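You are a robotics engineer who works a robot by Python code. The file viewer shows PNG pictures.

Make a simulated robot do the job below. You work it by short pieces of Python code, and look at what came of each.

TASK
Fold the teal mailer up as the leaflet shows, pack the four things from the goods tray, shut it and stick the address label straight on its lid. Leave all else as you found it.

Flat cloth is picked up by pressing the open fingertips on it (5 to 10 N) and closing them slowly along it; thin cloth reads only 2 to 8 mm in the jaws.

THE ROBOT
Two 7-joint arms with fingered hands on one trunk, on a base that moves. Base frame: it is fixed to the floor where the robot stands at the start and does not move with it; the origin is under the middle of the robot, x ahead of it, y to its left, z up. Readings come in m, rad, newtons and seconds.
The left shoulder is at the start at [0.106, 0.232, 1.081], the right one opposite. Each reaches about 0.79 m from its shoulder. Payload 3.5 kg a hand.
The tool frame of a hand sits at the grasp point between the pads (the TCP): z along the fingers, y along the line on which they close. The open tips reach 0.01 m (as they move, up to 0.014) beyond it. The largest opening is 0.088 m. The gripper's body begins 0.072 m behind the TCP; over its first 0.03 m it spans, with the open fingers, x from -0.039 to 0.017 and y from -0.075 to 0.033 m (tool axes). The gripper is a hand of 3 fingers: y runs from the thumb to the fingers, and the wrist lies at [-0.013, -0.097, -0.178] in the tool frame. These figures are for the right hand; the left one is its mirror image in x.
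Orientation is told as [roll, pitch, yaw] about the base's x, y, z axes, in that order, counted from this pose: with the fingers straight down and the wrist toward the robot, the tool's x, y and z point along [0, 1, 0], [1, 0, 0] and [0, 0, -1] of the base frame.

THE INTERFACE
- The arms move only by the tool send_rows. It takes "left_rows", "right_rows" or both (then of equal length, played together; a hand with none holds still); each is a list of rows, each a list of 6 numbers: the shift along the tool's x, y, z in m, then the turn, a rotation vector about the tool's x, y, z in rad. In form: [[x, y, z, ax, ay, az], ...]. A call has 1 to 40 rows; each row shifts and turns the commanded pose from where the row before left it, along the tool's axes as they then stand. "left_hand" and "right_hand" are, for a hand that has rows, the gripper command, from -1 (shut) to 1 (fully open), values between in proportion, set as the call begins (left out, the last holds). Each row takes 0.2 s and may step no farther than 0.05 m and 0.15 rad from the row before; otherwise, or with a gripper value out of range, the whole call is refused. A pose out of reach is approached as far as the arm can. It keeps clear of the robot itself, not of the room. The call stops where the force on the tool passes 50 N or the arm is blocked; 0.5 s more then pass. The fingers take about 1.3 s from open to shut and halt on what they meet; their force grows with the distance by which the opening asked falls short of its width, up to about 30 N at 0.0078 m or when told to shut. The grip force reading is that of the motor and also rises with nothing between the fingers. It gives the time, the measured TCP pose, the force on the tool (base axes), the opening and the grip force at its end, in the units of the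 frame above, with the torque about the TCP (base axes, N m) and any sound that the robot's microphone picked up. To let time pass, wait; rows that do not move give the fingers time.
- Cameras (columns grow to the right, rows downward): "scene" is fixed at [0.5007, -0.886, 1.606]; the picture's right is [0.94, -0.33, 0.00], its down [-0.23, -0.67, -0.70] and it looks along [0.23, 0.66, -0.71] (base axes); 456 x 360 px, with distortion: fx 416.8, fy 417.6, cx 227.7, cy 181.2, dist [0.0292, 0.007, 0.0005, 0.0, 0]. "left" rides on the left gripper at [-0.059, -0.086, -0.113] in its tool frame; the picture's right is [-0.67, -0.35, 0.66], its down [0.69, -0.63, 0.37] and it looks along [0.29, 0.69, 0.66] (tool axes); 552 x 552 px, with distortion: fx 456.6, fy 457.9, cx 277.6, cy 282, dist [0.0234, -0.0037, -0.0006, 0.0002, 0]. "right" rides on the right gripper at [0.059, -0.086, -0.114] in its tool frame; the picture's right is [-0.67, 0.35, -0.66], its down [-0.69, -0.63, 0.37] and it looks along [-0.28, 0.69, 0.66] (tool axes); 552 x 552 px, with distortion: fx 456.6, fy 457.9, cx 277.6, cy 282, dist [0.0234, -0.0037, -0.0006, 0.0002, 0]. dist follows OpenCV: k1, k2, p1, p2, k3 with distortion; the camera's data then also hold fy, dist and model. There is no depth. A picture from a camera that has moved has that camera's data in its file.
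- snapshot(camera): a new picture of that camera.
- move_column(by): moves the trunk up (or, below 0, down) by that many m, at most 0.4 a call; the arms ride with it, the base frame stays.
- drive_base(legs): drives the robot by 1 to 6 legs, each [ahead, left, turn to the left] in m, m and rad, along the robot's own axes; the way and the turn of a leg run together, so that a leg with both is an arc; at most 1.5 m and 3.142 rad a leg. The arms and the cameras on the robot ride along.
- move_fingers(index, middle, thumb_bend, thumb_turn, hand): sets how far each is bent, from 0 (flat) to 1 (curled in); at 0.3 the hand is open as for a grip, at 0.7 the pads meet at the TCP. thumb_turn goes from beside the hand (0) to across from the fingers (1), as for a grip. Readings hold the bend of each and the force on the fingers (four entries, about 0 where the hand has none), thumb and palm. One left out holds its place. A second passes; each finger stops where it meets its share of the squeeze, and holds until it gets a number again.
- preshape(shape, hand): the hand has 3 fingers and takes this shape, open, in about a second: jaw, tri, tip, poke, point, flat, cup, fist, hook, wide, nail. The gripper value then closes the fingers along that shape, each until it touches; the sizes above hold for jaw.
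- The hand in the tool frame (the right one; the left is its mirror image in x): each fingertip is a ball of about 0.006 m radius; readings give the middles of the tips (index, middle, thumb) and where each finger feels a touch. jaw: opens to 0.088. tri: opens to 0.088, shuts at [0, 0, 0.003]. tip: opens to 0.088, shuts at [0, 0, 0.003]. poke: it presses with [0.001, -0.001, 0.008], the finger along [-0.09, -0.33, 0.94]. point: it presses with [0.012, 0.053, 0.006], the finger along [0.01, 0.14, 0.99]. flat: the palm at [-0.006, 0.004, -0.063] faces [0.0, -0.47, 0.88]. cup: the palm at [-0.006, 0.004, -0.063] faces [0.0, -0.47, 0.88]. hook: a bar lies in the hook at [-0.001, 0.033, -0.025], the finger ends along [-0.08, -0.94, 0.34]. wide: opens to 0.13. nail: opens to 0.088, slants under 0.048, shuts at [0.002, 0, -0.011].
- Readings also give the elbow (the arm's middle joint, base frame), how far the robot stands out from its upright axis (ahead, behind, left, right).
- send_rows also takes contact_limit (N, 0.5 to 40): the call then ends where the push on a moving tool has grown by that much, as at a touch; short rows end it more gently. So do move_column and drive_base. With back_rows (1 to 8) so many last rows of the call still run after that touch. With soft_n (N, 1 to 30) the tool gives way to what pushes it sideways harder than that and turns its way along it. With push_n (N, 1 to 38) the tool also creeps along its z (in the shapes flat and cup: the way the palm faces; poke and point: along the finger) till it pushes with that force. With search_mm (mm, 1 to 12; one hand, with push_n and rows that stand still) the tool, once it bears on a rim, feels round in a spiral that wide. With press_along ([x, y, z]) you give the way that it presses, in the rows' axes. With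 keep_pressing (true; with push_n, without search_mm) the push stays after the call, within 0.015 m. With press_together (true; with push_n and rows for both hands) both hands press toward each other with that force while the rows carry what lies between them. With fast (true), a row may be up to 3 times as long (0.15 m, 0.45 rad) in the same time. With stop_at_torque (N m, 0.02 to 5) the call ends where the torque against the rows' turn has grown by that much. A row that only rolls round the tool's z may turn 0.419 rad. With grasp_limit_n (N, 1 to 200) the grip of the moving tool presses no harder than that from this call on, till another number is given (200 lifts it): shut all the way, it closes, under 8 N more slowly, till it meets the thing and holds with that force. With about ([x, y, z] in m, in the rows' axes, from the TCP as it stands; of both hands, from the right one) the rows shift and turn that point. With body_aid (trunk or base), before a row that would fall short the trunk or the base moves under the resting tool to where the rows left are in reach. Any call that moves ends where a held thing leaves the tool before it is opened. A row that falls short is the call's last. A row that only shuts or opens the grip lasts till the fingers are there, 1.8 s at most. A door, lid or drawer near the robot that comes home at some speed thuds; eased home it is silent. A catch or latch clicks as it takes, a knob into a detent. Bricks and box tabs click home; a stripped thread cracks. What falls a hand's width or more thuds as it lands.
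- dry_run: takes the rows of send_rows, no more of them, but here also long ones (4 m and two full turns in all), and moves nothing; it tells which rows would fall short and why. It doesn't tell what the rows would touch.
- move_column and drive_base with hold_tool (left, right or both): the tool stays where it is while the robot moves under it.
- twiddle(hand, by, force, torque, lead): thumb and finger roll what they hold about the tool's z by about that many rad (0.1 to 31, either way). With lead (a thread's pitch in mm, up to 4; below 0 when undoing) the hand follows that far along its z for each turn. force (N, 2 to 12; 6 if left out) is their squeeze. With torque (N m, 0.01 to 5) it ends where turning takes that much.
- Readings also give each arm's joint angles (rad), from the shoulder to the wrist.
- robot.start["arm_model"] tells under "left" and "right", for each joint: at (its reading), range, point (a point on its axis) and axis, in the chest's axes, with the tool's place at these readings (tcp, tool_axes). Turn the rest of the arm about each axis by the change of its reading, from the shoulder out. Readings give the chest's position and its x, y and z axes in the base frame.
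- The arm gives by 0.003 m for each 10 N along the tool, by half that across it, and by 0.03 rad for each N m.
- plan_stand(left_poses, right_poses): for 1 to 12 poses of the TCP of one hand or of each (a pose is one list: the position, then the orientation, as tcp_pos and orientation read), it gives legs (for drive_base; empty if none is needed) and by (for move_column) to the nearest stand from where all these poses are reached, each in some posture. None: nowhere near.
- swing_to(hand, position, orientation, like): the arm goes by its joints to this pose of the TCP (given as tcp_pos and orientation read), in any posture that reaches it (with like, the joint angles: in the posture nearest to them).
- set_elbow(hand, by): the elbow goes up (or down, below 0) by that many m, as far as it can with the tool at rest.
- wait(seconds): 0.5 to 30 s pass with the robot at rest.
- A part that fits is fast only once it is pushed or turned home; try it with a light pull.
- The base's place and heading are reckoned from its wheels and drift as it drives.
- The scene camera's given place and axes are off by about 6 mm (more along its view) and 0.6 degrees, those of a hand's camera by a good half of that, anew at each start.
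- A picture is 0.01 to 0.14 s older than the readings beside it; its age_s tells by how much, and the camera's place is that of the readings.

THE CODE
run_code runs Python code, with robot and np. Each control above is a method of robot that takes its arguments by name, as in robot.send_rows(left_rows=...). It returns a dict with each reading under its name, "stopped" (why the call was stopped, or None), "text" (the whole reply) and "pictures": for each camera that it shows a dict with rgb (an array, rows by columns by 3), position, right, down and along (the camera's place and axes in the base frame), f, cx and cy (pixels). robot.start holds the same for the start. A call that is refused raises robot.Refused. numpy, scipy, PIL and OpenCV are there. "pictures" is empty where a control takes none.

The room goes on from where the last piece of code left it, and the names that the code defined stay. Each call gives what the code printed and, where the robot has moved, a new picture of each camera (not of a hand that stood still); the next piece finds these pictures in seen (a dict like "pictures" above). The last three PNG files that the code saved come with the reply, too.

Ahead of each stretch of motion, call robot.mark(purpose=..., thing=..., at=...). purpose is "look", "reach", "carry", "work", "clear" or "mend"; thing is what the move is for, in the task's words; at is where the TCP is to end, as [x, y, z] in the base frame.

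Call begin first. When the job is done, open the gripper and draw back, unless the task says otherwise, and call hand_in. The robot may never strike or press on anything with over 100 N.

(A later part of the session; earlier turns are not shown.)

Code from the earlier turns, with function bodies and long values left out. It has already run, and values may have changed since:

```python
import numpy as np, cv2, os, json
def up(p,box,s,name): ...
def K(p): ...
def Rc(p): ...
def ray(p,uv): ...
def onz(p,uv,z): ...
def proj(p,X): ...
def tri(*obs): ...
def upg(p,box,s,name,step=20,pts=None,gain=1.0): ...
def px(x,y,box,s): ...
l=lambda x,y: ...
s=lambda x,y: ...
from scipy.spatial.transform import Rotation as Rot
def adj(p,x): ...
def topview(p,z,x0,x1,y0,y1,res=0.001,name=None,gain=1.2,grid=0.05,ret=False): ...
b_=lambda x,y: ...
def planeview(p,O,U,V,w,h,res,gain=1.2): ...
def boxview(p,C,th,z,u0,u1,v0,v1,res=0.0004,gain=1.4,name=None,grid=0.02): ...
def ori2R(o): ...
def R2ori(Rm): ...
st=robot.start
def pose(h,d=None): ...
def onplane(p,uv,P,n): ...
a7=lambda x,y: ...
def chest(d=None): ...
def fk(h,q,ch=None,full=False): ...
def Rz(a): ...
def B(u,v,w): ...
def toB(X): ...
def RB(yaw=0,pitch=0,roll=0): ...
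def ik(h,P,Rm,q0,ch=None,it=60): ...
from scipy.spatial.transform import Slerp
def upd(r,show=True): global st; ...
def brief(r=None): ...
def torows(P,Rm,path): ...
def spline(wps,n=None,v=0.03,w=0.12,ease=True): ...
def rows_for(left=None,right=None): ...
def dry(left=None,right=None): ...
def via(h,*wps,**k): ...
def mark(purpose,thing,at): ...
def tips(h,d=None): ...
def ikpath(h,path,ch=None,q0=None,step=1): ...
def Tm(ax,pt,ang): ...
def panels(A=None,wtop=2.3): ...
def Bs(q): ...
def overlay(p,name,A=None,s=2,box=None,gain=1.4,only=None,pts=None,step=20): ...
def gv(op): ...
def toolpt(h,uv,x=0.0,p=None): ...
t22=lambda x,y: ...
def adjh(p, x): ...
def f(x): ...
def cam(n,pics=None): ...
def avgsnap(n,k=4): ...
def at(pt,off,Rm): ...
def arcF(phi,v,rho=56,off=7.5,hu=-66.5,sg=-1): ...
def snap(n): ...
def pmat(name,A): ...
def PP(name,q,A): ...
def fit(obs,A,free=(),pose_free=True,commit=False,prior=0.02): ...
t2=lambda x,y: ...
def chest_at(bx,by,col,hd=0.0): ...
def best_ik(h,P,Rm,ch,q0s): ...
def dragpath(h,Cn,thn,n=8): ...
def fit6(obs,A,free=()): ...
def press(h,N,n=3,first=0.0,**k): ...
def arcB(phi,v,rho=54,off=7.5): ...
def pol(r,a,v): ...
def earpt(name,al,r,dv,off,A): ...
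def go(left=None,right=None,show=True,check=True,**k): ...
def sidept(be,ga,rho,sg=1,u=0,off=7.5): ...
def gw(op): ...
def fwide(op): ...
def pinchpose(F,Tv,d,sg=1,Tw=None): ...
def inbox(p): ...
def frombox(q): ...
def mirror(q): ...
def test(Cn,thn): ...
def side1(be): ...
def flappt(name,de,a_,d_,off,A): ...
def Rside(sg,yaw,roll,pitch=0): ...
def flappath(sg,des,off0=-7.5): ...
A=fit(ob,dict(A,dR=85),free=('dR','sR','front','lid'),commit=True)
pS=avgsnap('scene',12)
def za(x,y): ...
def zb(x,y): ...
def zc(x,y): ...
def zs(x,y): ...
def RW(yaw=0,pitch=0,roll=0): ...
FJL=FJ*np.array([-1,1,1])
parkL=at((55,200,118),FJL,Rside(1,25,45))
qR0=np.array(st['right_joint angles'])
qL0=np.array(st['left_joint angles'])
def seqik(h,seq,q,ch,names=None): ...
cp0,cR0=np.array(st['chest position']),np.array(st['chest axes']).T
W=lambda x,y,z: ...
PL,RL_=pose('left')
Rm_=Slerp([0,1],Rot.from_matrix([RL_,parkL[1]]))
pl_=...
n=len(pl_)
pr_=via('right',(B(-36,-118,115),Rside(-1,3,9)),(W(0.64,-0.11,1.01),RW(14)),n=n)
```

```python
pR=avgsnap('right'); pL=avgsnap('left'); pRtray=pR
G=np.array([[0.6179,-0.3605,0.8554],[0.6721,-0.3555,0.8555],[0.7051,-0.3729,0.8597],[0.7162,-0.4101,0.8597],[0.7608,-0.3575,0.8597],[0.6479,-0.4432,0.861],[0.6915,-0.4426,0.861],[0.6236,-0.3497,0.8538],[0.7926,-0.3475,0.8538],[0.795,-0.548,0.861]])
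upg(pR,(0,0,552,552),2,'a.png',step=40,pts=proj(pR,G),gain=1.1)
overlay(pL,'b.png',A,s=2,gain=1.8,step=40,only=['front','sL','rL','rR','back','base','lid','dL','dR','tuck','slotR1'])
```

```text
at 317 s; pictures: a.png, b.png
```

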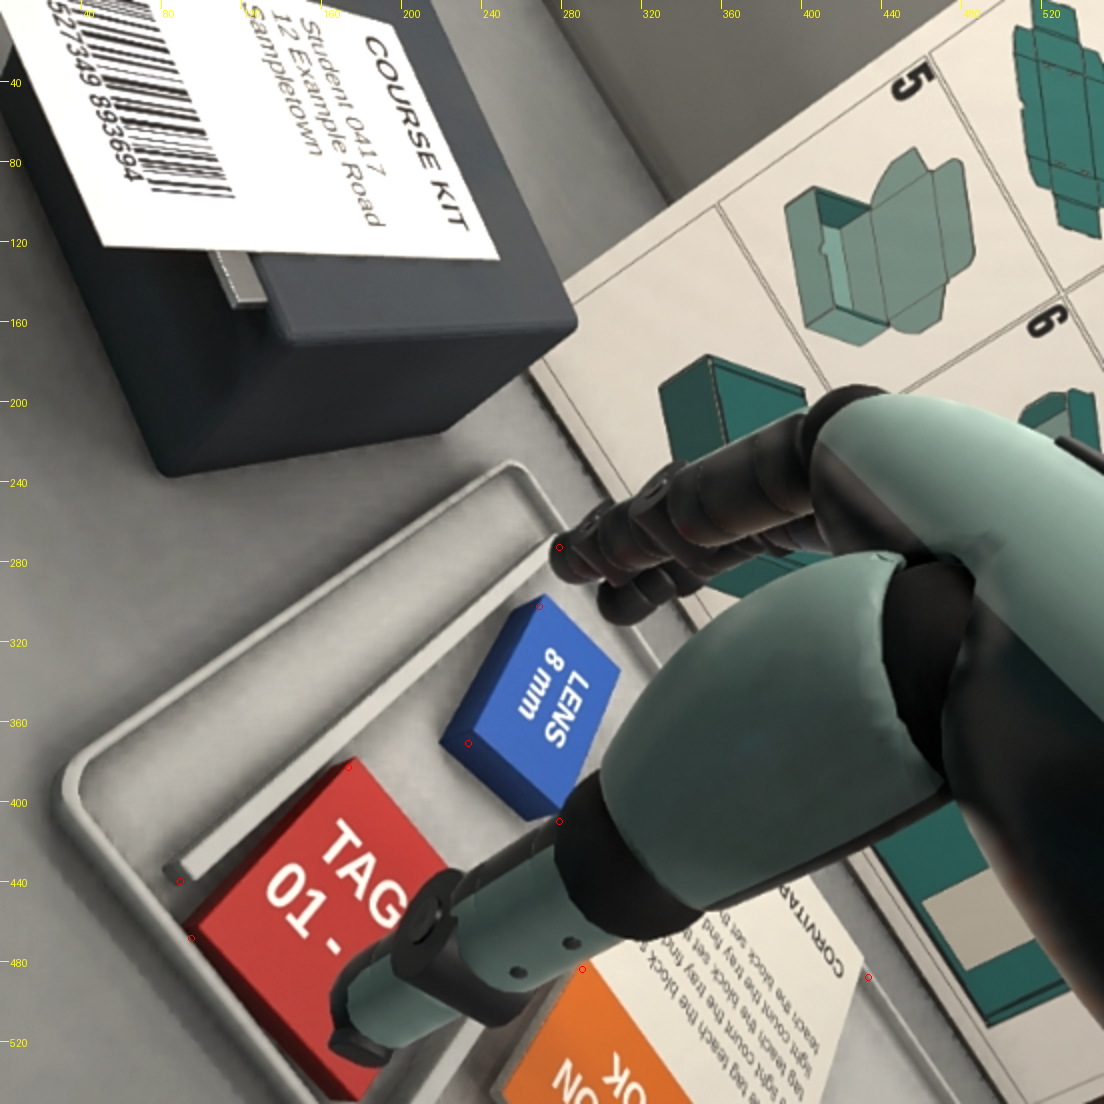

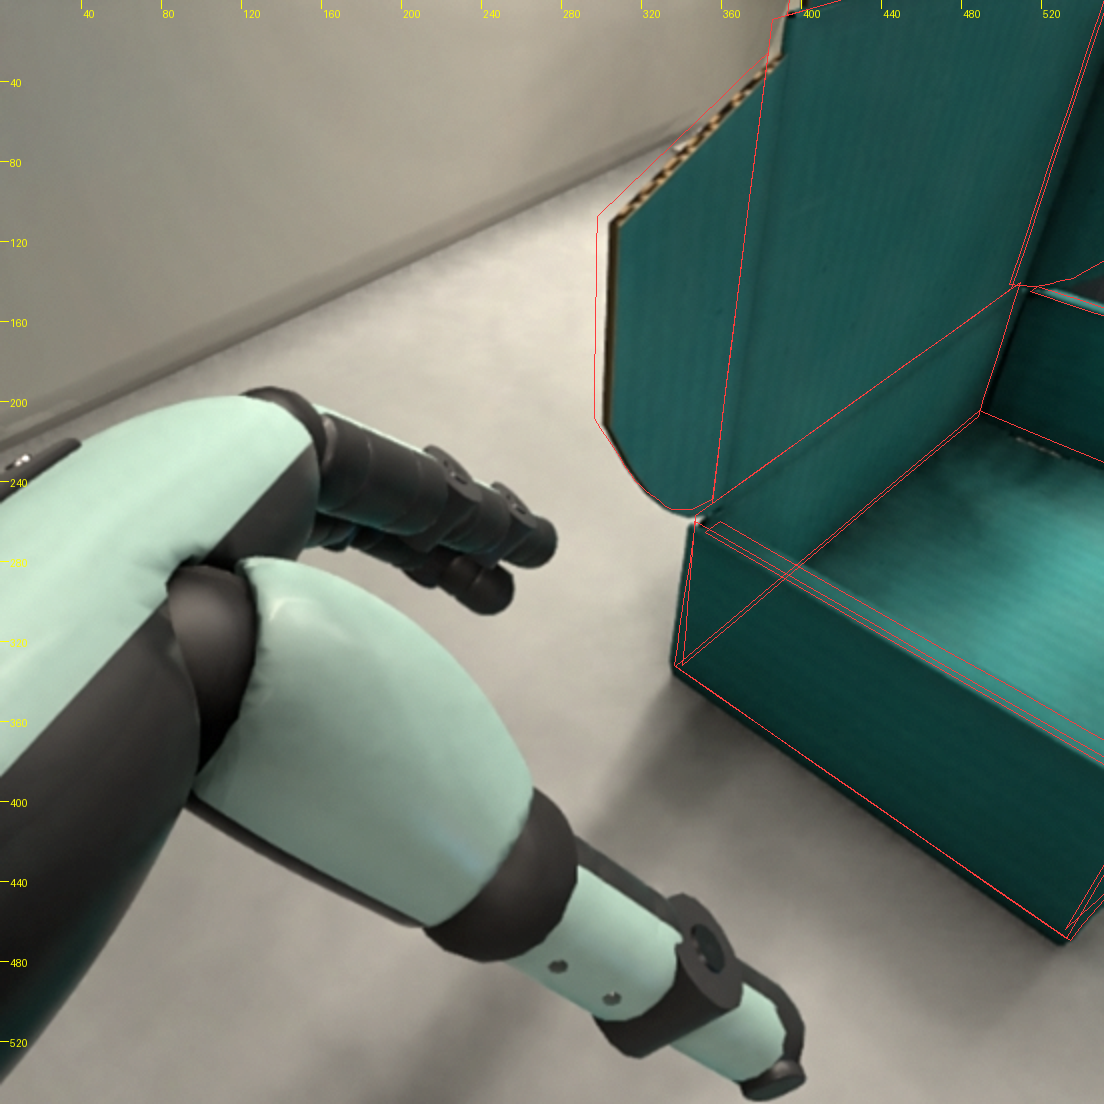

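```python
FLc,BLc_,BRc_=[onz(pR,t2(*q),0.8597) for q in [(466,733),(545,595),(620,670)]]
cl=(FLc+BRc_)/2; yl=np.degrees(np.arctan2(*(BLc_-FLc)[1::-1])); print(cl,yl,np.linalg.norm(BLc_-FLc),np.linalg.norm(BRc_-BLc_))
tF,tB=[onz(pR,t2(*q),0.8555) for q in [(197,929),(354,757)]]; print('tags',tF,tB)
print('book',onz(pR,t2(585,962),0.861),onz(pR,t2(865,965),0.861),onz(pR,t2(500,1092),0.861))
g=(np.r_[cl[:2],0.8545],RW(yl))
mark('reach','lens box',g[0])
r=go(right=via('right',(g[0]+W(-0.012,0.004,0.05),g[1]),g,v=0.035),right_hand=gw(0.076))
r=upd(robot.send_rows(right_rows=[[0]*6],right_hand=-1,grasp_limit_n=12)); print(st['right_fingertips'],st['right_grip_force'])
```

```text
[ 0.7414 -0.3817  0.8597] 13.585358129067245 0.061481461401815284 0.03879881159345784
tags [ 0.6199 -0.3598  0.8555] [ 0.6752 -0.3545  0.8555]
book [ 0.6936 -0.4419  0.861 ] [ 0.7973 -0.5442  0.861 ] [ 0.6507 -0.441   0.861 ]
t 318.6 stopped: None
  left B [ 12.2 218.5 114.6] ori [-44.7   0.5 -30.5] F [-0.15 -0.52 -0.5 ] op 0.0878 ff [0.0, 0.0, 0.0, 0.0, 0.0, 0.1] elb [0.4029, 0.4476, 1.0387]
  right B [ 111.5 -431.3   14. ] ori [-0.2 -0.2 13.8] F [-0.1  -0.01  1.  ] op 0.0786 ff [0.0, 1.3, 0.0, 0.0, 0.0, 0.1] elb [0.3843, -0.5207, 1.0575]
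  >> right joints allow a turn about the tool's z of: [1.745, -2.094]
t 319.3 stopped: None
  left B [ 12.1 218.6 114.6] ori [-44.7   0.5 -30.5] F [0.7  0.07 0.6 ] op 0.0878 ff [0.0, 0.1, 0.1, 0.0, 0.0, 0.1] elb [0.406, 0.4468, 1.0375]
  right B [ 110.5 -431.2   14.5] ori [-0.1  0.1 13.7] F [-1.03 -0.8   3.6 ] op 0.0712 ff [3.3, 0.5, 0.0, 0.0, 6.8, 0.0] elb [0.3843, -0.5207, 1.0575]
  >> right joints allow a turn about the tool's z of: [1.745, -2.094]
[[0.0057, 0.0355, 0.0043], [-0.0092, 0.0361, 0.0032], [-0.0005, -0.0335, 0.0041]] 11.4
at 319 s; pictures: scene, right
```

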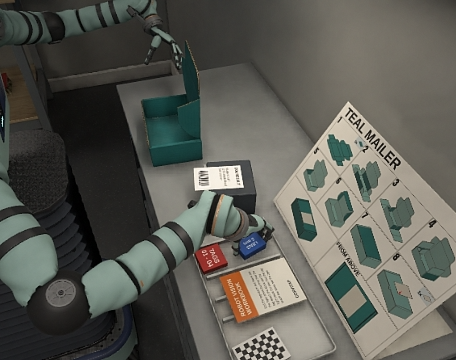

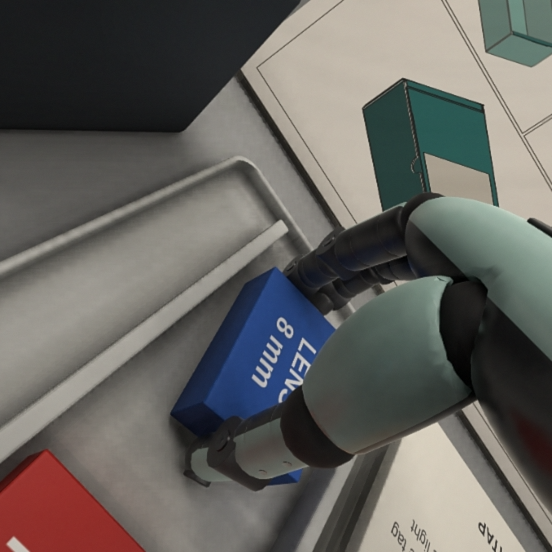

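```python
P_,T_=pose('right')
tgt=(B(2,47,19),RB(4))
pr_=via('right',(P_+W(-0.004,0.003,0.06),T_),(W(0.69,-0.31,0.963),RW(12)),(W(0.615,-0.14,0.965),RW(8)),(W(0.612,-0.01,0.962),RW(4)),(B(-12,42,98),RB(5)),(B(2,47,55),RB(4)),tgt,v=0.045)
print(len(pr_))
mark('carry','lens box',tgt[0])
r=go(right=pr_); print(st['right_force'])
if st['right_opening']>0.05 and r['stopped'] is None:
    r=go(right=via('right',(B(2,47,11),RB(4)),n=2,ease=False),contact_limit=2.5)
```

```text
20
t 324.4 stopped: None
  left B [ 11.6 217.7 114.7] ori [-44.7   0.5 -30.5] F [ 0.1   0.01 -0.6 ] op 0.0878 ff [0.0, 0.1, 0.1, 0.0, 0.0, 0.1] elb [0.4026, 0.4487, 1.0376]
  right B [ 5.3 47.5 21. ] ori [ 0.   0.1 -1.8] F [-0.56  0.55 -0.3 ] op 0.0583 ff [6.4, 3.5, 0.1, 0.0, 9.9, 0.0] elb [0.537, -0.1904, 1.0528]
  >> right joints allow a turn about the tool's z of: [0.698, -2.269]
[-0.5, 0.6, -0.3]
t 325.6 stopped: stopped in row 2 (right hand): the force on the tool changed by as much as was asked; the commanded pose now lies on the row's line, as far along as the tool got
  left B [ 11.6 217.8 114.7] ori [-44.7   0.5 -30.5] F [-0.34  0.37  0.4 ] op 0.0878 ff [0.0, 0.0, 0.1, 0.1, 0.1, 0.1] elb [0.4026, 0.4487, 1.0376]
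  right B [ 3.8 46.3 12.7] ori [ 0.1 -0.1 -1.4] F [-1.26 -0.52 -0.9 ] op 0.058 ff [6.3, 3.5, 0.0, 0.0, 10.0, 0.0] elb [0.5394, -0.1929, 1.0504]
  >> right joints allow a turn about the tool's z of: [0.698, -2.269] | stopped in row 2 (right hand): the force on the tool changed by as much as was asked; the commanded pose now lies on the row's line, as far along as the tool got
at 326 s; pictures: scene, right
```

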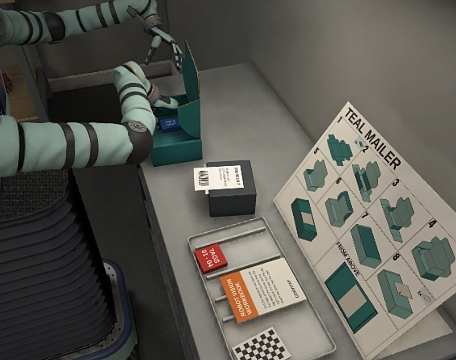

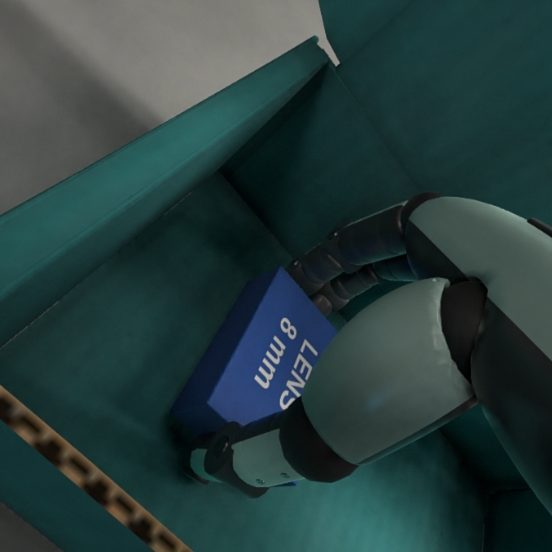

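```python
P_,T_=pose('right')
TH76=np.array([0,-0.044,0.0025])
Rt=RW(5.5)
hov=(W(0.6115,-0.388,0.868)-Rt@TH76,Rt)
mark('reach','tags box',hov[0])
pr_=[(P_,T_)]*2+via('right',(B(2,46,60),T_),(B(-14,40,100),T_),(W(0.612,-0.02,0.96),RW(2)),(W(0.612,-0.20,0.96),RW(4)),(W(0.64,-0.345,0.94),Rt),(hov[0]+W(0,0,0.025),Rt),hov,v=0.048)
print(len(pr_))
r=go(right=pr_,right_hand=gw(0.076))
pR=avgsnap('right'); upg(pR,(0,0,552,552),2,'a.png',step=40,gain=1.1,pts=proj(pR,np.array([tF,tB,[0.6185,-0.40,0.851],[0.6185,-0.34,0.851]])))
print(pose('right')[0]+np.array(st['right_fingertips'])@pose('right')[1].T)
```

```text
20
t 331.5 stopped: None
  left B [ 12.  217.7 115.1] ori [-44.7   0.5 -30.5] F [0.45 0.55 0.1 ] op 0.0878 ff [0.0, 0.0, 0.0, 0.0, 0.1, 0.0] elb [0.4056, 0.4483, 1.0377]
  right B [  25.7 -444.    30.1] ori [ 0.  -0.1  5.6] F [-0.76 -0.48  0.  ] op 0.0746 ff [0.0, 0.0, 0.0, 0.0, 0.1, 0.0] elb [0.3206, -0.5572, 1.1109]
  >> right joints allow a turn about the tool's z of: [1.222, -4.712]
[[ 0.6985 -0.3756  0.8673]
 [ 0.7    -0.3893  0.8664]
 [ 0.6113 -0.3887  0.8681]]
at 331 s; pictures: scene, right, a.png
```

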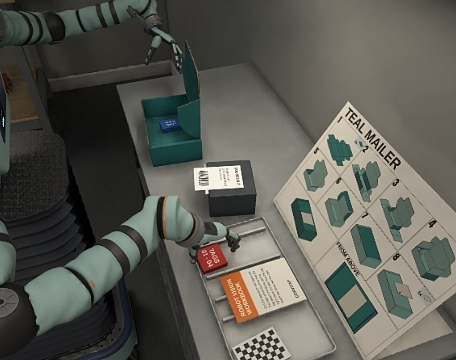

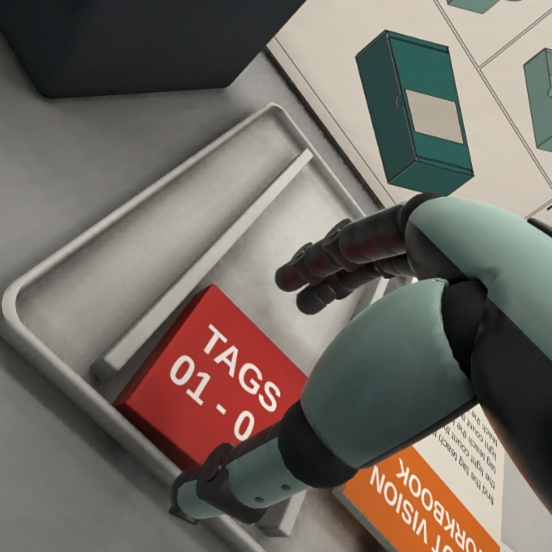

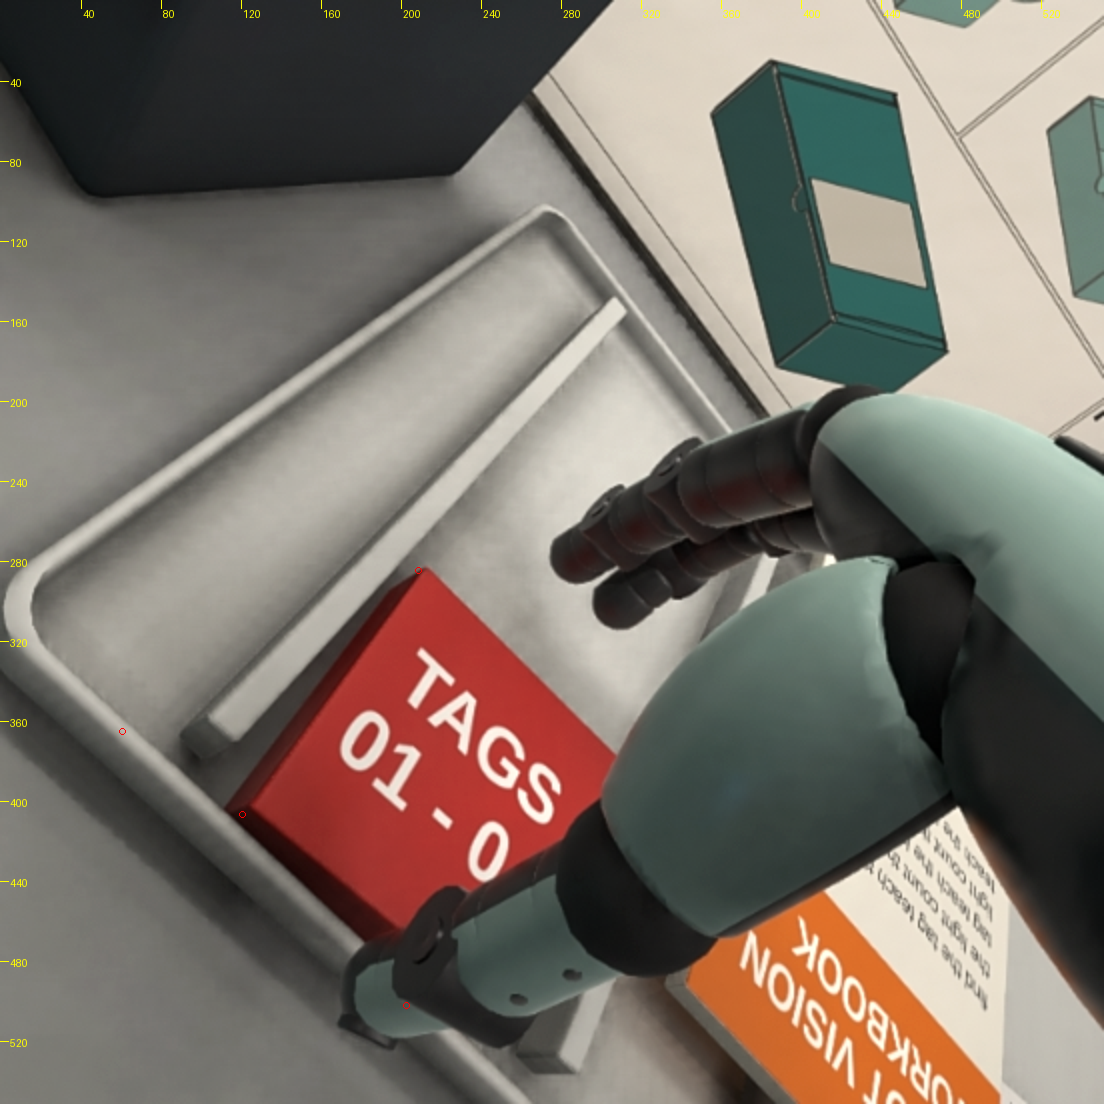

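```python
for nm,a0,a1 in [('tags FL',(197,929),(251,805)),('tags BL',(354,757),(424,567)),('rail',(181,861),(210,712)),('rail r',(198,877),(239,742)),('rim FL',(70,790),(16,606)),('rim BL',(513,463),(546,209)),('book FL',(500,1092),(686,986)),('book or',(585,962),(822,890))]:
    X,e=tri((pRtray,t2(*a0)),(pR,t2(*a1))); print(nm,np.round(X,4),e)
print(onz(pR,t2(665,988),0.854),onz(pR,t2(575,1072),0.8425),onz(pR,t2(560,1060),0.854),onz(pR,t2(516,1052),0.854))
```

```text
tags FL [ 0.6134 -0.356   0.8738] [array([0.1, 0.1]), array([-0.2, -0.1])]
tags BL [ 0.6719 -0.3537  0.861 ] [array([0.3, 0.3]), array([-0.4, -0.3])]
rail [ 0.6213 -0.3447  0.8672] [array([0.7, 0.4]), array([-1.1, -0.4])]
rail r [ 0.6252 -0.3512  0.8591] [array([1. , 0.8]), array([-1.6, -0.9])]
rim FL [ 0.6129 -0.3195  0.8682] [array([ 1.5, -0.1]), array([-2.6,  0.4])]
rim BL [ 0.7967 -0.3132  0.8541] [array([-0.2, -0.1]), array([0.3, 0.2])]
book FL [ 0.6478 -0.4373  0.867 ] [array([ 0.1, -0.3]), array([0. , 0.4])]
book or [ 0.6532 -0.4161  0.9082] [array([-3.3, 17.3]), array([  0.3, -25.1])]
[ 0.6533 -0.444   0.854 ] [ 0.6346 -0.4407  0.8425] [ 0.6285 -0.4283  0.854 ] [ 0.6241 -0.4198  0.854 ]
at 331 s; pictures: none, as the robot has not moved
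```

```python
def thp(x,z): return (W(x,-0.3885+(x-0.6115)*0.096,z)-Rt@TH76,Rt)
pr_=[thp(0.6135,0.8615),thp(0.618,0.8595),thp(0.626,0.8585),thp(0.632,0.8555),thp(0.636,0.8515)]
r=go(right=pr_,contact_limit=5)
print(pose('right')[0]+np.array(st['right_fingertips'])@pose('right')[1].T)
```

```text
t 333.3 stopped: None
  left B [ 11.9 217.7 115.2] ori [-44.7   0.5 -30.5] F [0.55 0.56 0.1 ] op 0.0878 ff [0.2, 0.1, 0.0, 0.0, 0.1, 0.1] elb [0.4056, 0.4483, 1.0377]
  right B [  48.2 -438.7   13.5] ori [ 0.  -0.1  5.6] F [-0.14 -0.62  0.4 ] op 0.0746 ff [0.1, 0.0, 0.0, 0.0, 0.0, 0.0] elb [0.3381, -0.5491, 1.0855]
  >> right joints allow a turn about the tool's z of: [1.396, -4.712]
[[ 0.7214 -0.3725  0.8507]
 [ 0.7229 -0.3862  0.8498]
 [ 0.6342 -0.3856  0.8515]]
at 333 s; pictures: scene, right
```

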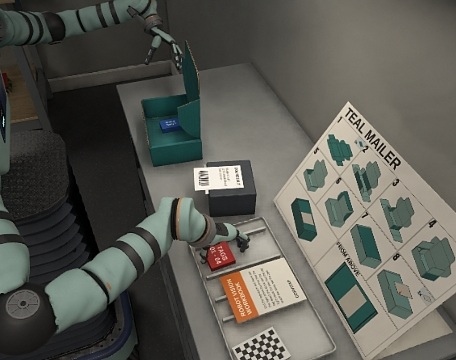

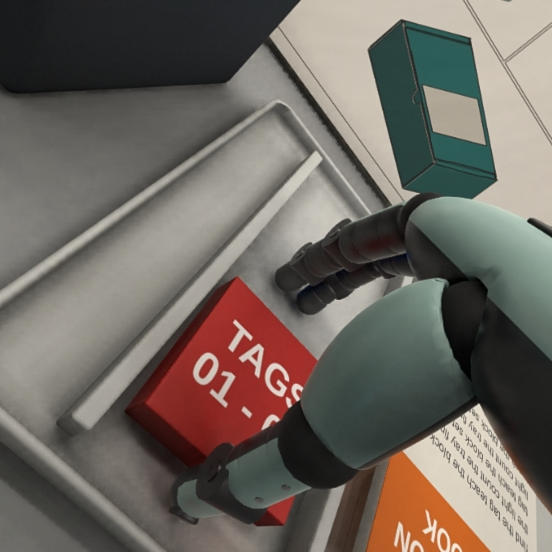

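```python
r=upd(robot.send_rows(right_rows=[[0]*6]*2,right_hand=-1,grasp_limit_n=12)); print(st['right_fingertips'],st['right_grip_force'])
ft=np.array(st['right_fingertips']); gap=ft[0,1]-ft[2,1]
assert 0.055<gap<0.072
P_,T_=pose('right')
tgt=(B(2,-36,18),RB(2))
pr_=via('right',(P_+W(-0.004,0.002,0.06),T_),(W(0.64,-0.31,0.96),RW(6)),(W(0.612,-0.15,0.963),RW(4)),(W(0.612,-0.04,0.96),RW(0)),(B(-16,-38,98),RB(3)),(B(2,-36,55),RB(2)),tgt,v=0.045)
mark('carry','tags box',tgt[0])
r=go(right=pr_); print(len(pr_),st['right_force'])
if st['right_opening']>0.05 and r['stopped'] is None:
    r=go(right=via('right',(B(2,-36,10.5),RB(2)),n=2,ease=False),contact_limit=2.5)
```

```text
t 334.8 stopped: None
  left B [ 12.  217.8 115.1] ori [-44.7   0.5 -30.5] F [-0.53 -0.75 -0.2 ] op 0.0878 ff [0.1, 0.1, 0.0, 0.1, 0.0, 0.1] elb [0.4056, 0.4483, 1.0377]
  right B [  48.6 -438.9   13.6] ori [ 0.  -0.1  5.6] F [-0.16 -0.42  0.  ] op 0.0506 ff [7.6, 3.5, 0.0, 0.0, 11.2, 0.1] elb [0.3381, -0.5491, 1.0855]
  >> right joints allow a turn about the tool's z of: [1.396, -4.712]
[[0.0062, 0.0335, 0.0033], [-0.009, 0.0333, 0.0027], [-0.0002, -0.031, 0.0035]] 12.1
t 339.2 stopped: None
  left B [ 12.5 220.  115.2] ori [-44.7   0.5 -30.5] F [-0.99 -0.2  -0.8 ] op 0.0878 ff [0.0, 0.0, 0.0, 0.0, 0.0, 0.0] elb [0.4033, 0.4484, 1.0379]
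  right B [  1.7 -35.2  19.7] ori [ 0.1  0.1 -3.6] F [-0.54  0.35 -0.8 ] op 0.0499 ff [7.3, 3.5, 0.0, 0.0, 10.8, 0.0] elb [0.542, -0.2682, 1.0422]
  >> right joints allow a turn about the tool's z of: [0.524, -3.142]
17 [-0.5, 0.4, -0.8]
at 339 s; pictures: scene, right
```

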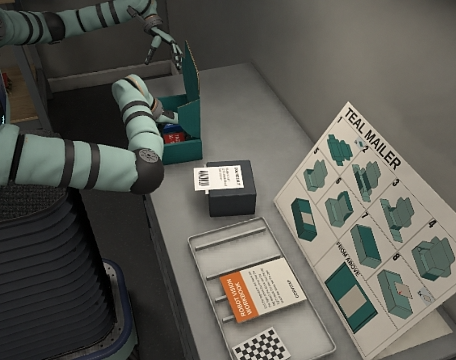

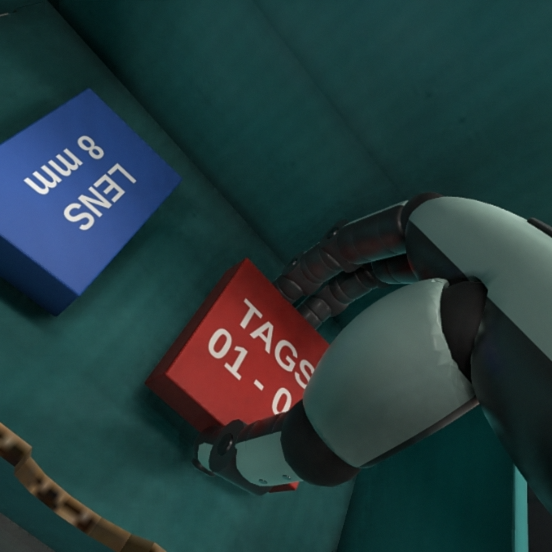

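```python
r=go(right=via('right',(B(2,-36,12.5),RB(2)),n=2,ease=False),show=False); print(toB(st['right_tcp_pos']),st['right_force'])
P_,T_=pose('right')
hov=(W(0.688,-0.603,0.885),RW(-81.5))
pr_=[(P_,T_)]*2+via('right',(B(1,-36,58),T_),(B(-18,-38,98),T_),(W(0.612,-0.05,0.96),RW(-8)),(W(0.615,-0.22,0.965),RW(-28)),(W(0.665,-0.50,0.945),RW(-70)),(hov[0]+W(0,0.004,0.025),hov[1]),hov,v=0.05,w=0.14)
print(len(pr_))
mark('reach','checkerboard card',hov[0])
r=go(right=pr_,right_hand=gw(0.076))
pR=avgsnap('right'); upg(pR,(0,0,552,552),2,'a.png',step=40,gain=1.1)
print(pose('right')[0]+np.array(st['right_fingertips'])@pose('right')[1].T)
```

```text
[  2.2572 -36.5877  14.2   ] [-0.1, -0.9, 1.6]
22
t 346.3 stopped: None
  left B [ 13.  218.2 116.1] ori [-44.7   0.5 -30.5] F [ 0.24 -0.38  0.7 ] op 0.0878 ff [0.1, 0.1, 0.0, 0.0, 0.0, 0.1] elb [0.4022, 0.4494, 1.036]
  right B [  80.2 -659.3   42.1] ori [  0.2  -0.2 -81.3] F [-0.67 -0.37  0.5 ] op 0.0755 ff [0.1, 0.0, 0.0, 0.0, 0.1, 0.1] elb [0.3838, -0.5449, 1.1489]
  >> right joints allow a turn about the tool's z of: [0.698, -1.047]
[[ 0.6998 -0.6461  0.8795]
 [ 0.6865 -0.6494  0.8792]
 [ 0.6809 -0.5594  0.8788]]
at 346 s; pictures: scene, right, a.png
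```

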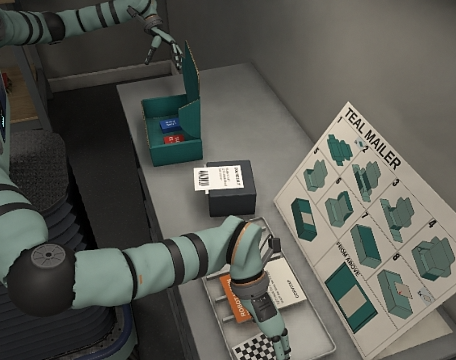

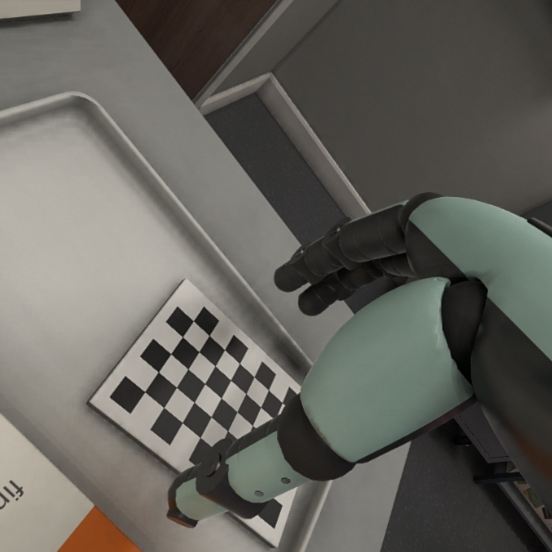

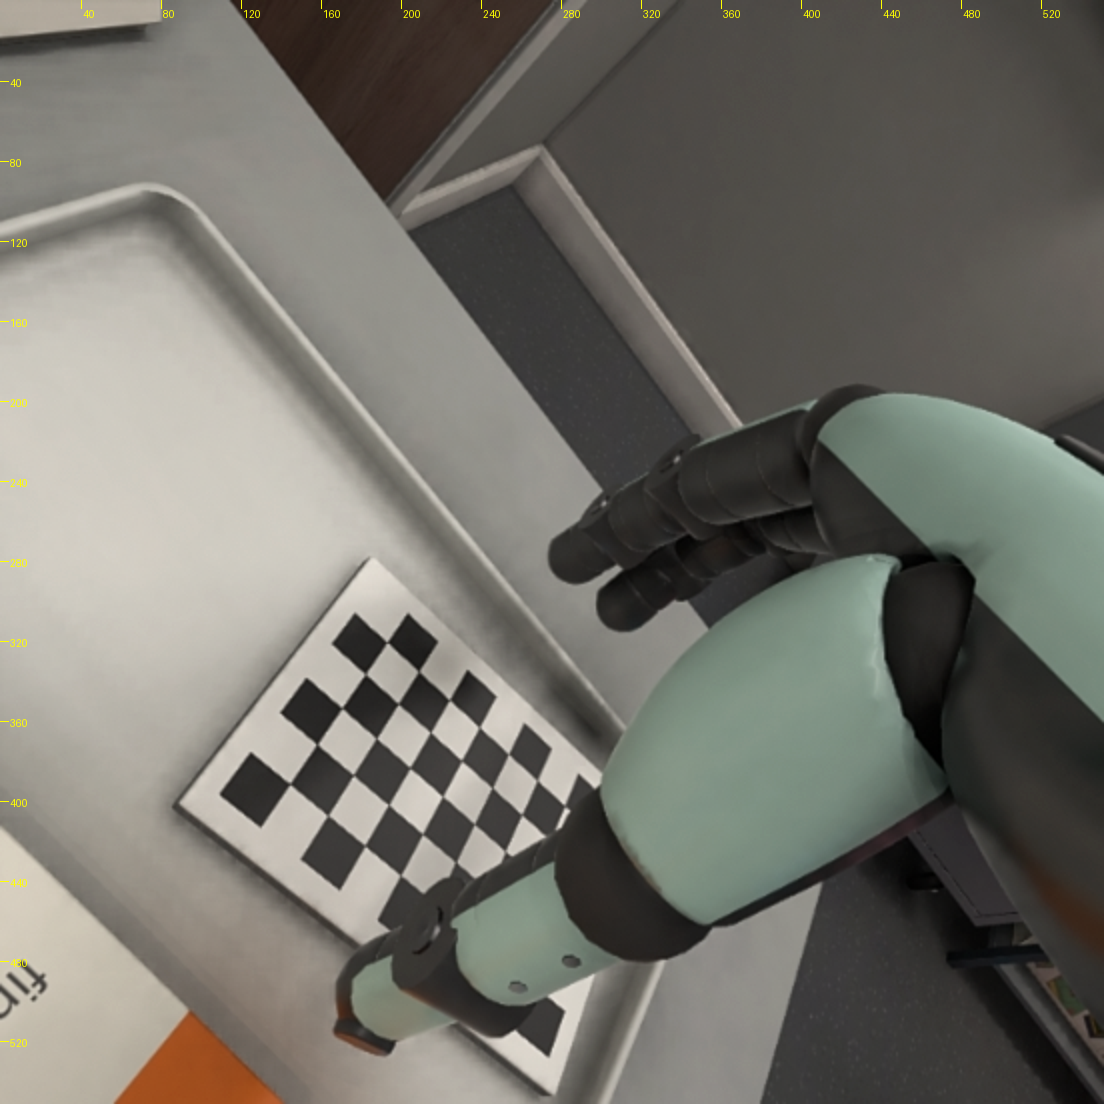

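```python
pRc=pR
upg(pR,(70,370,130,440),14,'a.png',step=10,gain=1.1)
sc={'BL':zs(601,792),'BR':zs(722,977),'FL':zs(337,928)}
hc={'BL':t2(181,803),'BR':t2(372,557),'FL':t2(555,1093)}
for k in sc:
    X,e=tri((pR,hc[k]),(pS,sc[k])); print(k,np.round(X,4),e,np.round(onz(pR,hc[k],0.8455),4))
for q in [(330,360),(450,510),(560,650),(620,725)]: print('rim top',np.round(onz(pR,t2(*q),0.851),4))
for q in [(300,385),(420,535)]: print('rim foot',np.round(onz(pR,t2(*q),0.8425),4))
topview(pR,0.8455,0.60,0.82,-0.68,-0.52,res=0.00025,name='b.png',gain=1.0,grid=0.02)
```

```text
BL [ 0.714  -0.5706  0.8464] [array([1.3, 5. ]), array([0.9, 0.1])] [ 0.7153 -0.5718  0.8455]
BR [ 0.7239 -0.6315  0.8486] [array([1.4, 3.9]), array([ 0.9, -0.1])] [ 0.7253 -0.6348  0.8455]
FL [ 0.6264 -0.584   0.8475] [array([0.9, 4.4]), array([0.7, 0.4])] [ 0.6261 -0.5858  0.8455]
rim top [ 0.7635 -0.6563  0.851 ]
rim top [ 0.7222 -0.6562  0.851 ]
rim top [ 0.6811 -0.6555  0.851 ]
rim top [ 0.6577 -0.6555  0.851 ]
rim foot [ 0.7638 -0.6527  0.8425]
rim foot [ 0.7218 -0.6521  0.8425]
at 346 s; pictures: a.png, b.png
```

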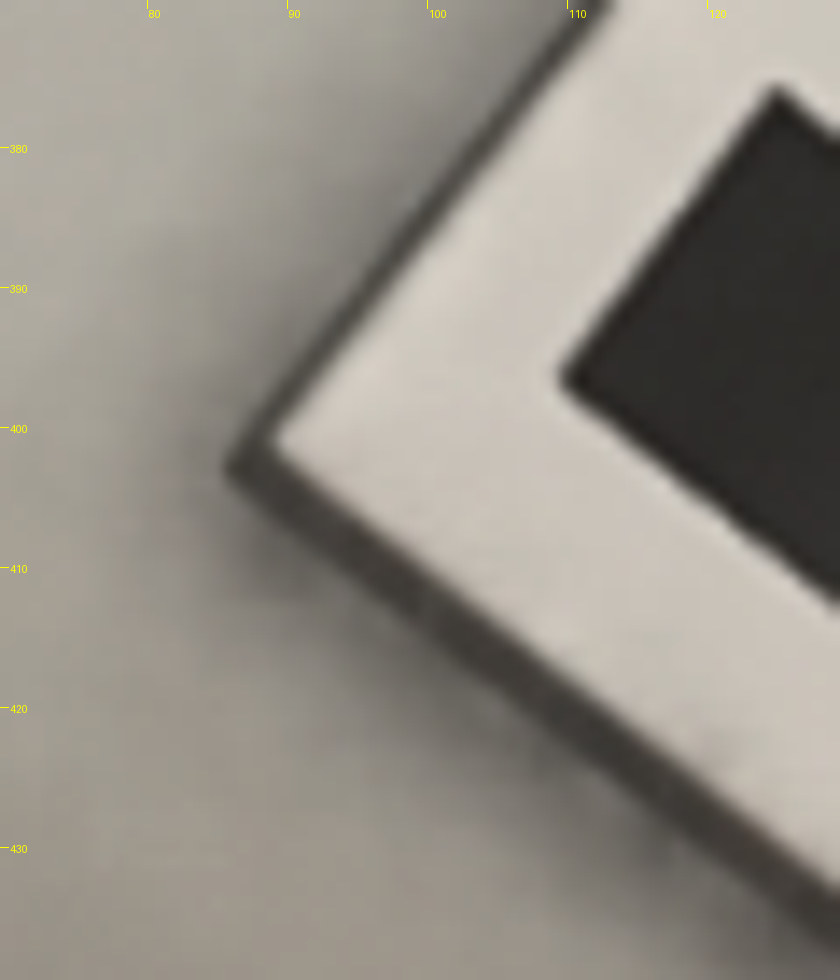

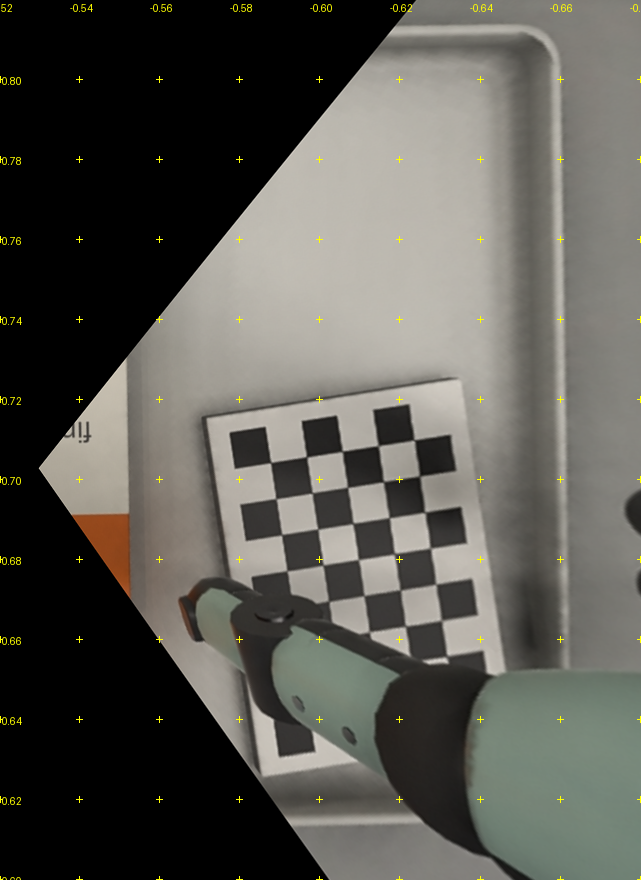

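```python
Rc_=RW(-81.1); F68=np.array([-0.002,0.040,0.003])
def fpz(z,dy=0): return (W(0.7065,-0.6438+dy,z)-Rc_@F68,Rc_)
r=go(right=via('right',fpz(0.862),n=3),right_hand=gw(0.068),show=False)
print(pose('right')[0]+np.array(st['right_fingertips'])@pose('right')[1].T)
r=go(right=[fpz(0.857),fpz(0.852),fpz(0.8475,0.001)],contact_limit=2.5)
print(pose('right')[0]+np.array(st['right_fingertips'])@pose('right')[1].T,st.get('right_touch'))
pR=avgsnap('right'); upg(pR,(120,200,420,552),3,'a.png',step=40,gain=1.3)
```

```text
[[ 0.7118 -0.6405  0.8621]
 [ 0.6984 -0.6431  0.8627]
 [ 0.6956 -0.5648  0.8639]]
t 348.8 stopped: stopped in row 3 (right hand): the force on the tool changed by as much as was asked; the commanded pose now lies on the row's line, as far along as the tool got
  left B [ 12.7 218.6 116.1] ori [-44.7   0.5 -30.5] F [-0.67 -0.37 -0.1 ] op 0.0878 ff [0.0, 0.0, 0.0, 0.0, 0.0, 0.0] elb [0.4057, 0.4475, 1.0393]
  right B [  93.  -658.3   16.7] ori [  0.2  -0.3 -81.5] F [-0.15  0.49  0.5 ] op 0.0681 ff [0.1, 1.3, 0.0, 0.0, 0.0, 0.0] elb [0.4005, -0.5317, 1.1243]
  >> right joints allow a turn about the tool's z of: [1.047, -1.047] | stopped in row 3 (right hand): the force on the tool changed by as much as was asked; the commanded pose now lies on the row's line, as far along as the tool got
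[[ 0.7128 -0.6438  0.8531]
 [ 0.6986 -0.6449  0.8528]
 [ 0.6953 -0.5637  0.8529]] [None, [-0.0098, 0.0464, 0.0033], None]
at 349 s; pictures: scene, right, a.png
```

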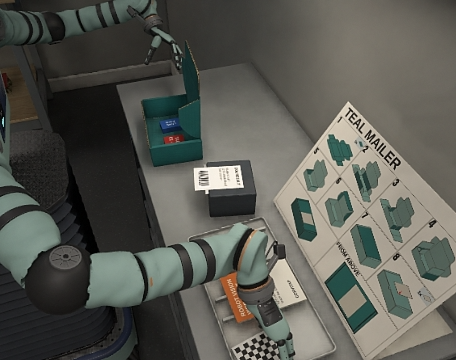

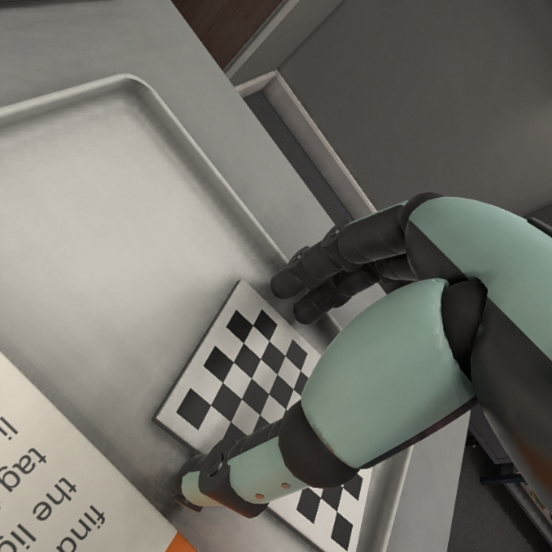

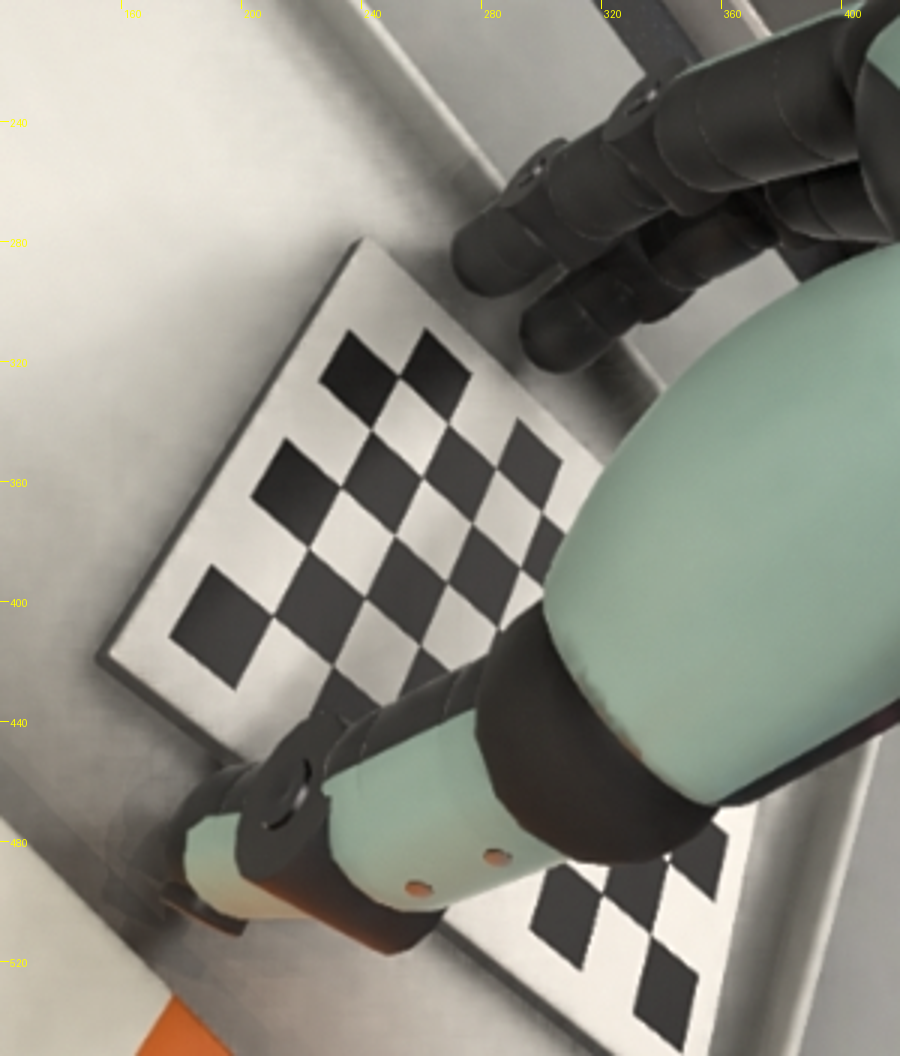

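```python
r=upd(robot.send_rows(right_rows=[[0,-0.003,0.002,0,0,0],[0,-0.001,0.002,0,0,0],[0]*6],push_n=4))
print(pose('right')[0]+np.array(st['right_fingertips'])@pose('right')[1].T,st.get('right_touch'))
z_=(pose('right')[0]+np.array(st['right_fingertips'])@pose('right')[1].T)[:,2]
if z_.max()<0.8505:
    r=upd(robot.send_rows(right_rows=[[0]*6]*3,push_n=4,right_hand=-1,grasp_limit_n=9))
    print(pose('right')[0]+np.array(st['right_fingertips'])@pose('right')[1].T,st.get('right_touch'),st['right_fingertips'])
```

```text
t 349.8 stopped: None
  left B [ 11.3 218.4 114.9] ori [-44.7   0.5 -30.5] F [-0.82  0.12 -0.7 ] op 0.0878 ff [0.0, 0.0, 0.0, 0.1, 0.0, 0.0] elb [0.4057, 0.4475, 1.0393]
  right B [  92.2 -653.9   13.4] ori [  0.1  -0.5 -81.4] F [-0.22  1.18  2.8 ] op 0.0691 ff [0.2, 3.1, 0.0, 0.0, 0.1, 0.0] elb [0.3998, -0.5317, 1.1283]
  >> right joints allow a turn about the tool's z of: [0.873, -1.047]
[[ 0.7124 -0.6393  0.8498]
 [ 0.6982 -0.641   0.8501]
 [ 0.6948 -0.5592  0.8495]] [None, [-0.009, 0.0441, 0.0065], None]
t 351.1 stopped: None
  left B [ 11.3 218.3 115. ] ori [-44.7   0.5 -30.5] F [ 0.29 -0.88  0.5 ] op 0.0878 ff [0.0, 0.0, 0.1, 0.1, 0.0, 0.1] elb [0.4057, 0.4475, 1.0393]
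  right B [  92.2 -654.    13.3] ori [  0.1  -0.3 -81.3] F [ 1.51 -0.05  3.2 ] op 0.0574 ff [3.1, 1.9, 0.0, 0.0, 4.2, 0.0] elb [0.3998, -0.5317, 1.1283]
  >> right joints allow a turn about the tool's z of: [1.047, -1.047]
[[ 0.7119 -0.6335  0.8504]
 [ 0.6975 -0.6373  0.8512]
 [ 0.6951 -0.5646  0.8511]] [[0.0048, 0.0319, 0.0066], [-0.0088, 0.0329, 0.0059], [-0.0006, -0.0317, 0.0058]] [[0.0056, 0.0346, 0.0033], [-0.0092, 0.0362, 0.0025], [-0.0006, -0.036, 0.0022]]
at 351 s; pictures: scene, right
```

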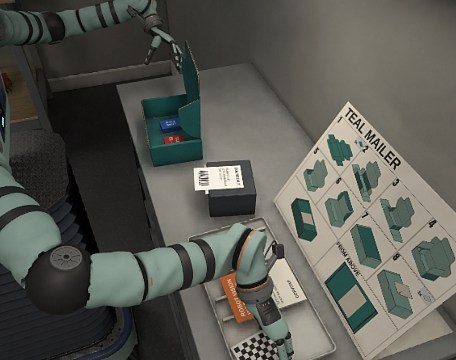

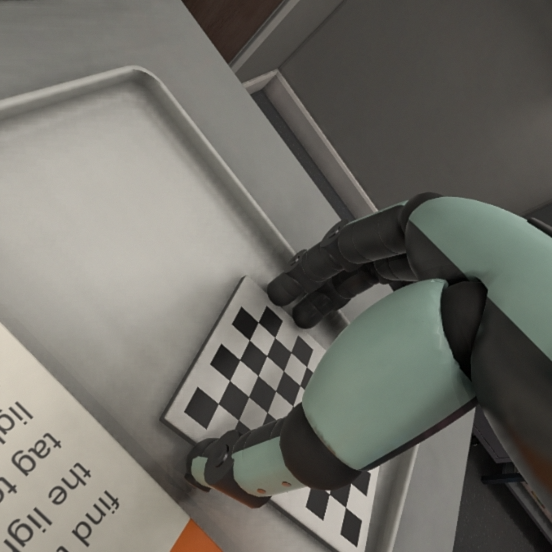

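```python
P_,T_=pose('right')
mark('carry','checkerboard card',B(2,-36,26))
r=go(right=[(P_+W(0,0,dz),T_) for dz in (0.003,0.008,0.016)])
print(st.get('right_touch'),st['right_fingertips'])
```

```text
t 352.5 stopped: stopped in row 3 (right hand): the held thing left the tool; the commanded pose is now the measured one
  left B [ 12.7 218.  114.7] ori [-44.7   0.5 -30.5] F [ 0.33 -0.27 -0.6 ] op 0.0878 ff [0.0, 0.0, 0.1, 0.0, 0.0, 0.0] elb [0.4057, 0.4475, 1.0393]
  right B [  92.8 -653.5   27. ] ori [  0.1  -0.2 -81.3] F [-0.66 -0.47  0.2 ] op 0.0243 ff [0.0, 0.0, 0.1, 0.0, 0.0, 0.2] elb [0.3965, -0.5361, 1.1332]
  >> right joints allow a turn about the tool's z of: [0.873, -1.047] | stopped in row 3 (right hand): the held thing left the tool; the commanded pose is now the measured one
None [[0.004, 0.0184, 0.0035], [-0.0092, 0.021, 0.0033], [0.0001, -0.0181, 0.0032]]
at 353 s; pictures: scene, right
```

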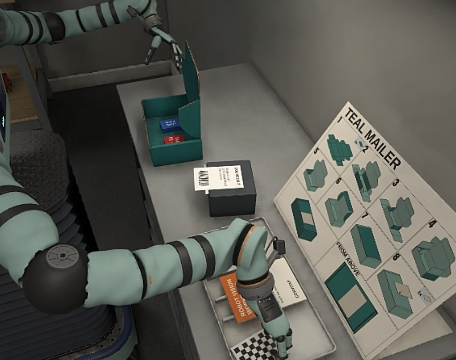

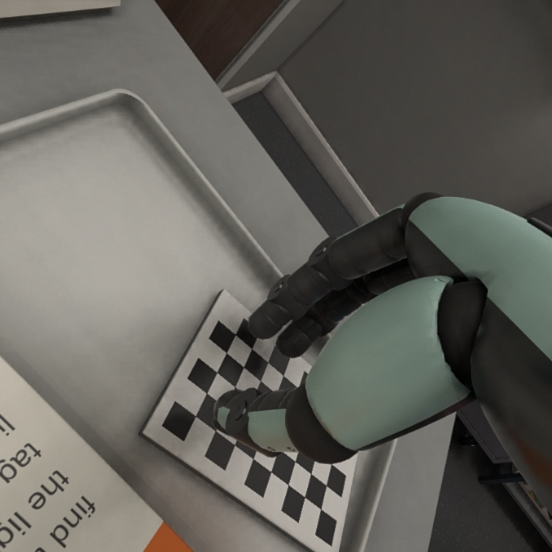

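```python
Rb=RW(-90); TH114=np.array([0,-0.0628,-0.0045])
def thb(y,z): return (W(0.724,y,z)-Rb@TH114,Rb)
hov=thb(-0.4335,0.874)
P_,T_=pose('right')
mark('reach','workbook',hov[0])
r=go(right=via('right',(P_+W(0.003,0.012,0.022),RW(-83)),(hov[0]+W(-0.002,-0.02,0.014),Rb),hov,n=7),right_hand=gw(0.114))
pR=avgsnap('right'); upg(pR,(0,0,552,552),2,'a.png',step=40,gain=1.1)
def wt(h): return pose(h)[0]+np.array(st[h+'_fingertips'])@pose(h)[1].T
print(wt('right'),st['right_fingertips'])
topview(pR,0.861,0.60,0.82,-0.68,-0.40,res=0.0003,name='b.png',gain=1.0,grid=0.02)
```

```text
t 355.4 stopped: None
  left B [ 12.6 218.4 114.7] ori [-44.7   0.5 -30.5] F [ 0.11 -0.09 -0.2 ] op 0.0878 ff [0.0, 0.0, 0.0, 0.0, 0.0, 0.1] elb [0.4043, 0.4477, 1.039]
  right B [ 104.7 -548.6   32. ] ori [  0.2  -0.2 -89.8] F [-0.49  0.86  0.7 ] op 0.1073 ff [0.0, 0.0, 0.0, 0.0, 0.0, 0.0] elb [0.4489, -0.5004, 1.1154]
  >> right joints allow a turn about the tool's z of: [0.175, -1.571]
[[ 0.7284 -0.5579  0.8768]
 [ 0.7154 -0.5594  0.8779]
 [ 0.7223 -0.4337  0.8779]] [[0.0045, 0.0615, -0.0044], [-0.0085, 0.063, -0.0055], [-0.0012, -0.0627, -0.0059]]
at 356 s; pictures: scene, right, a.png, b.png
```

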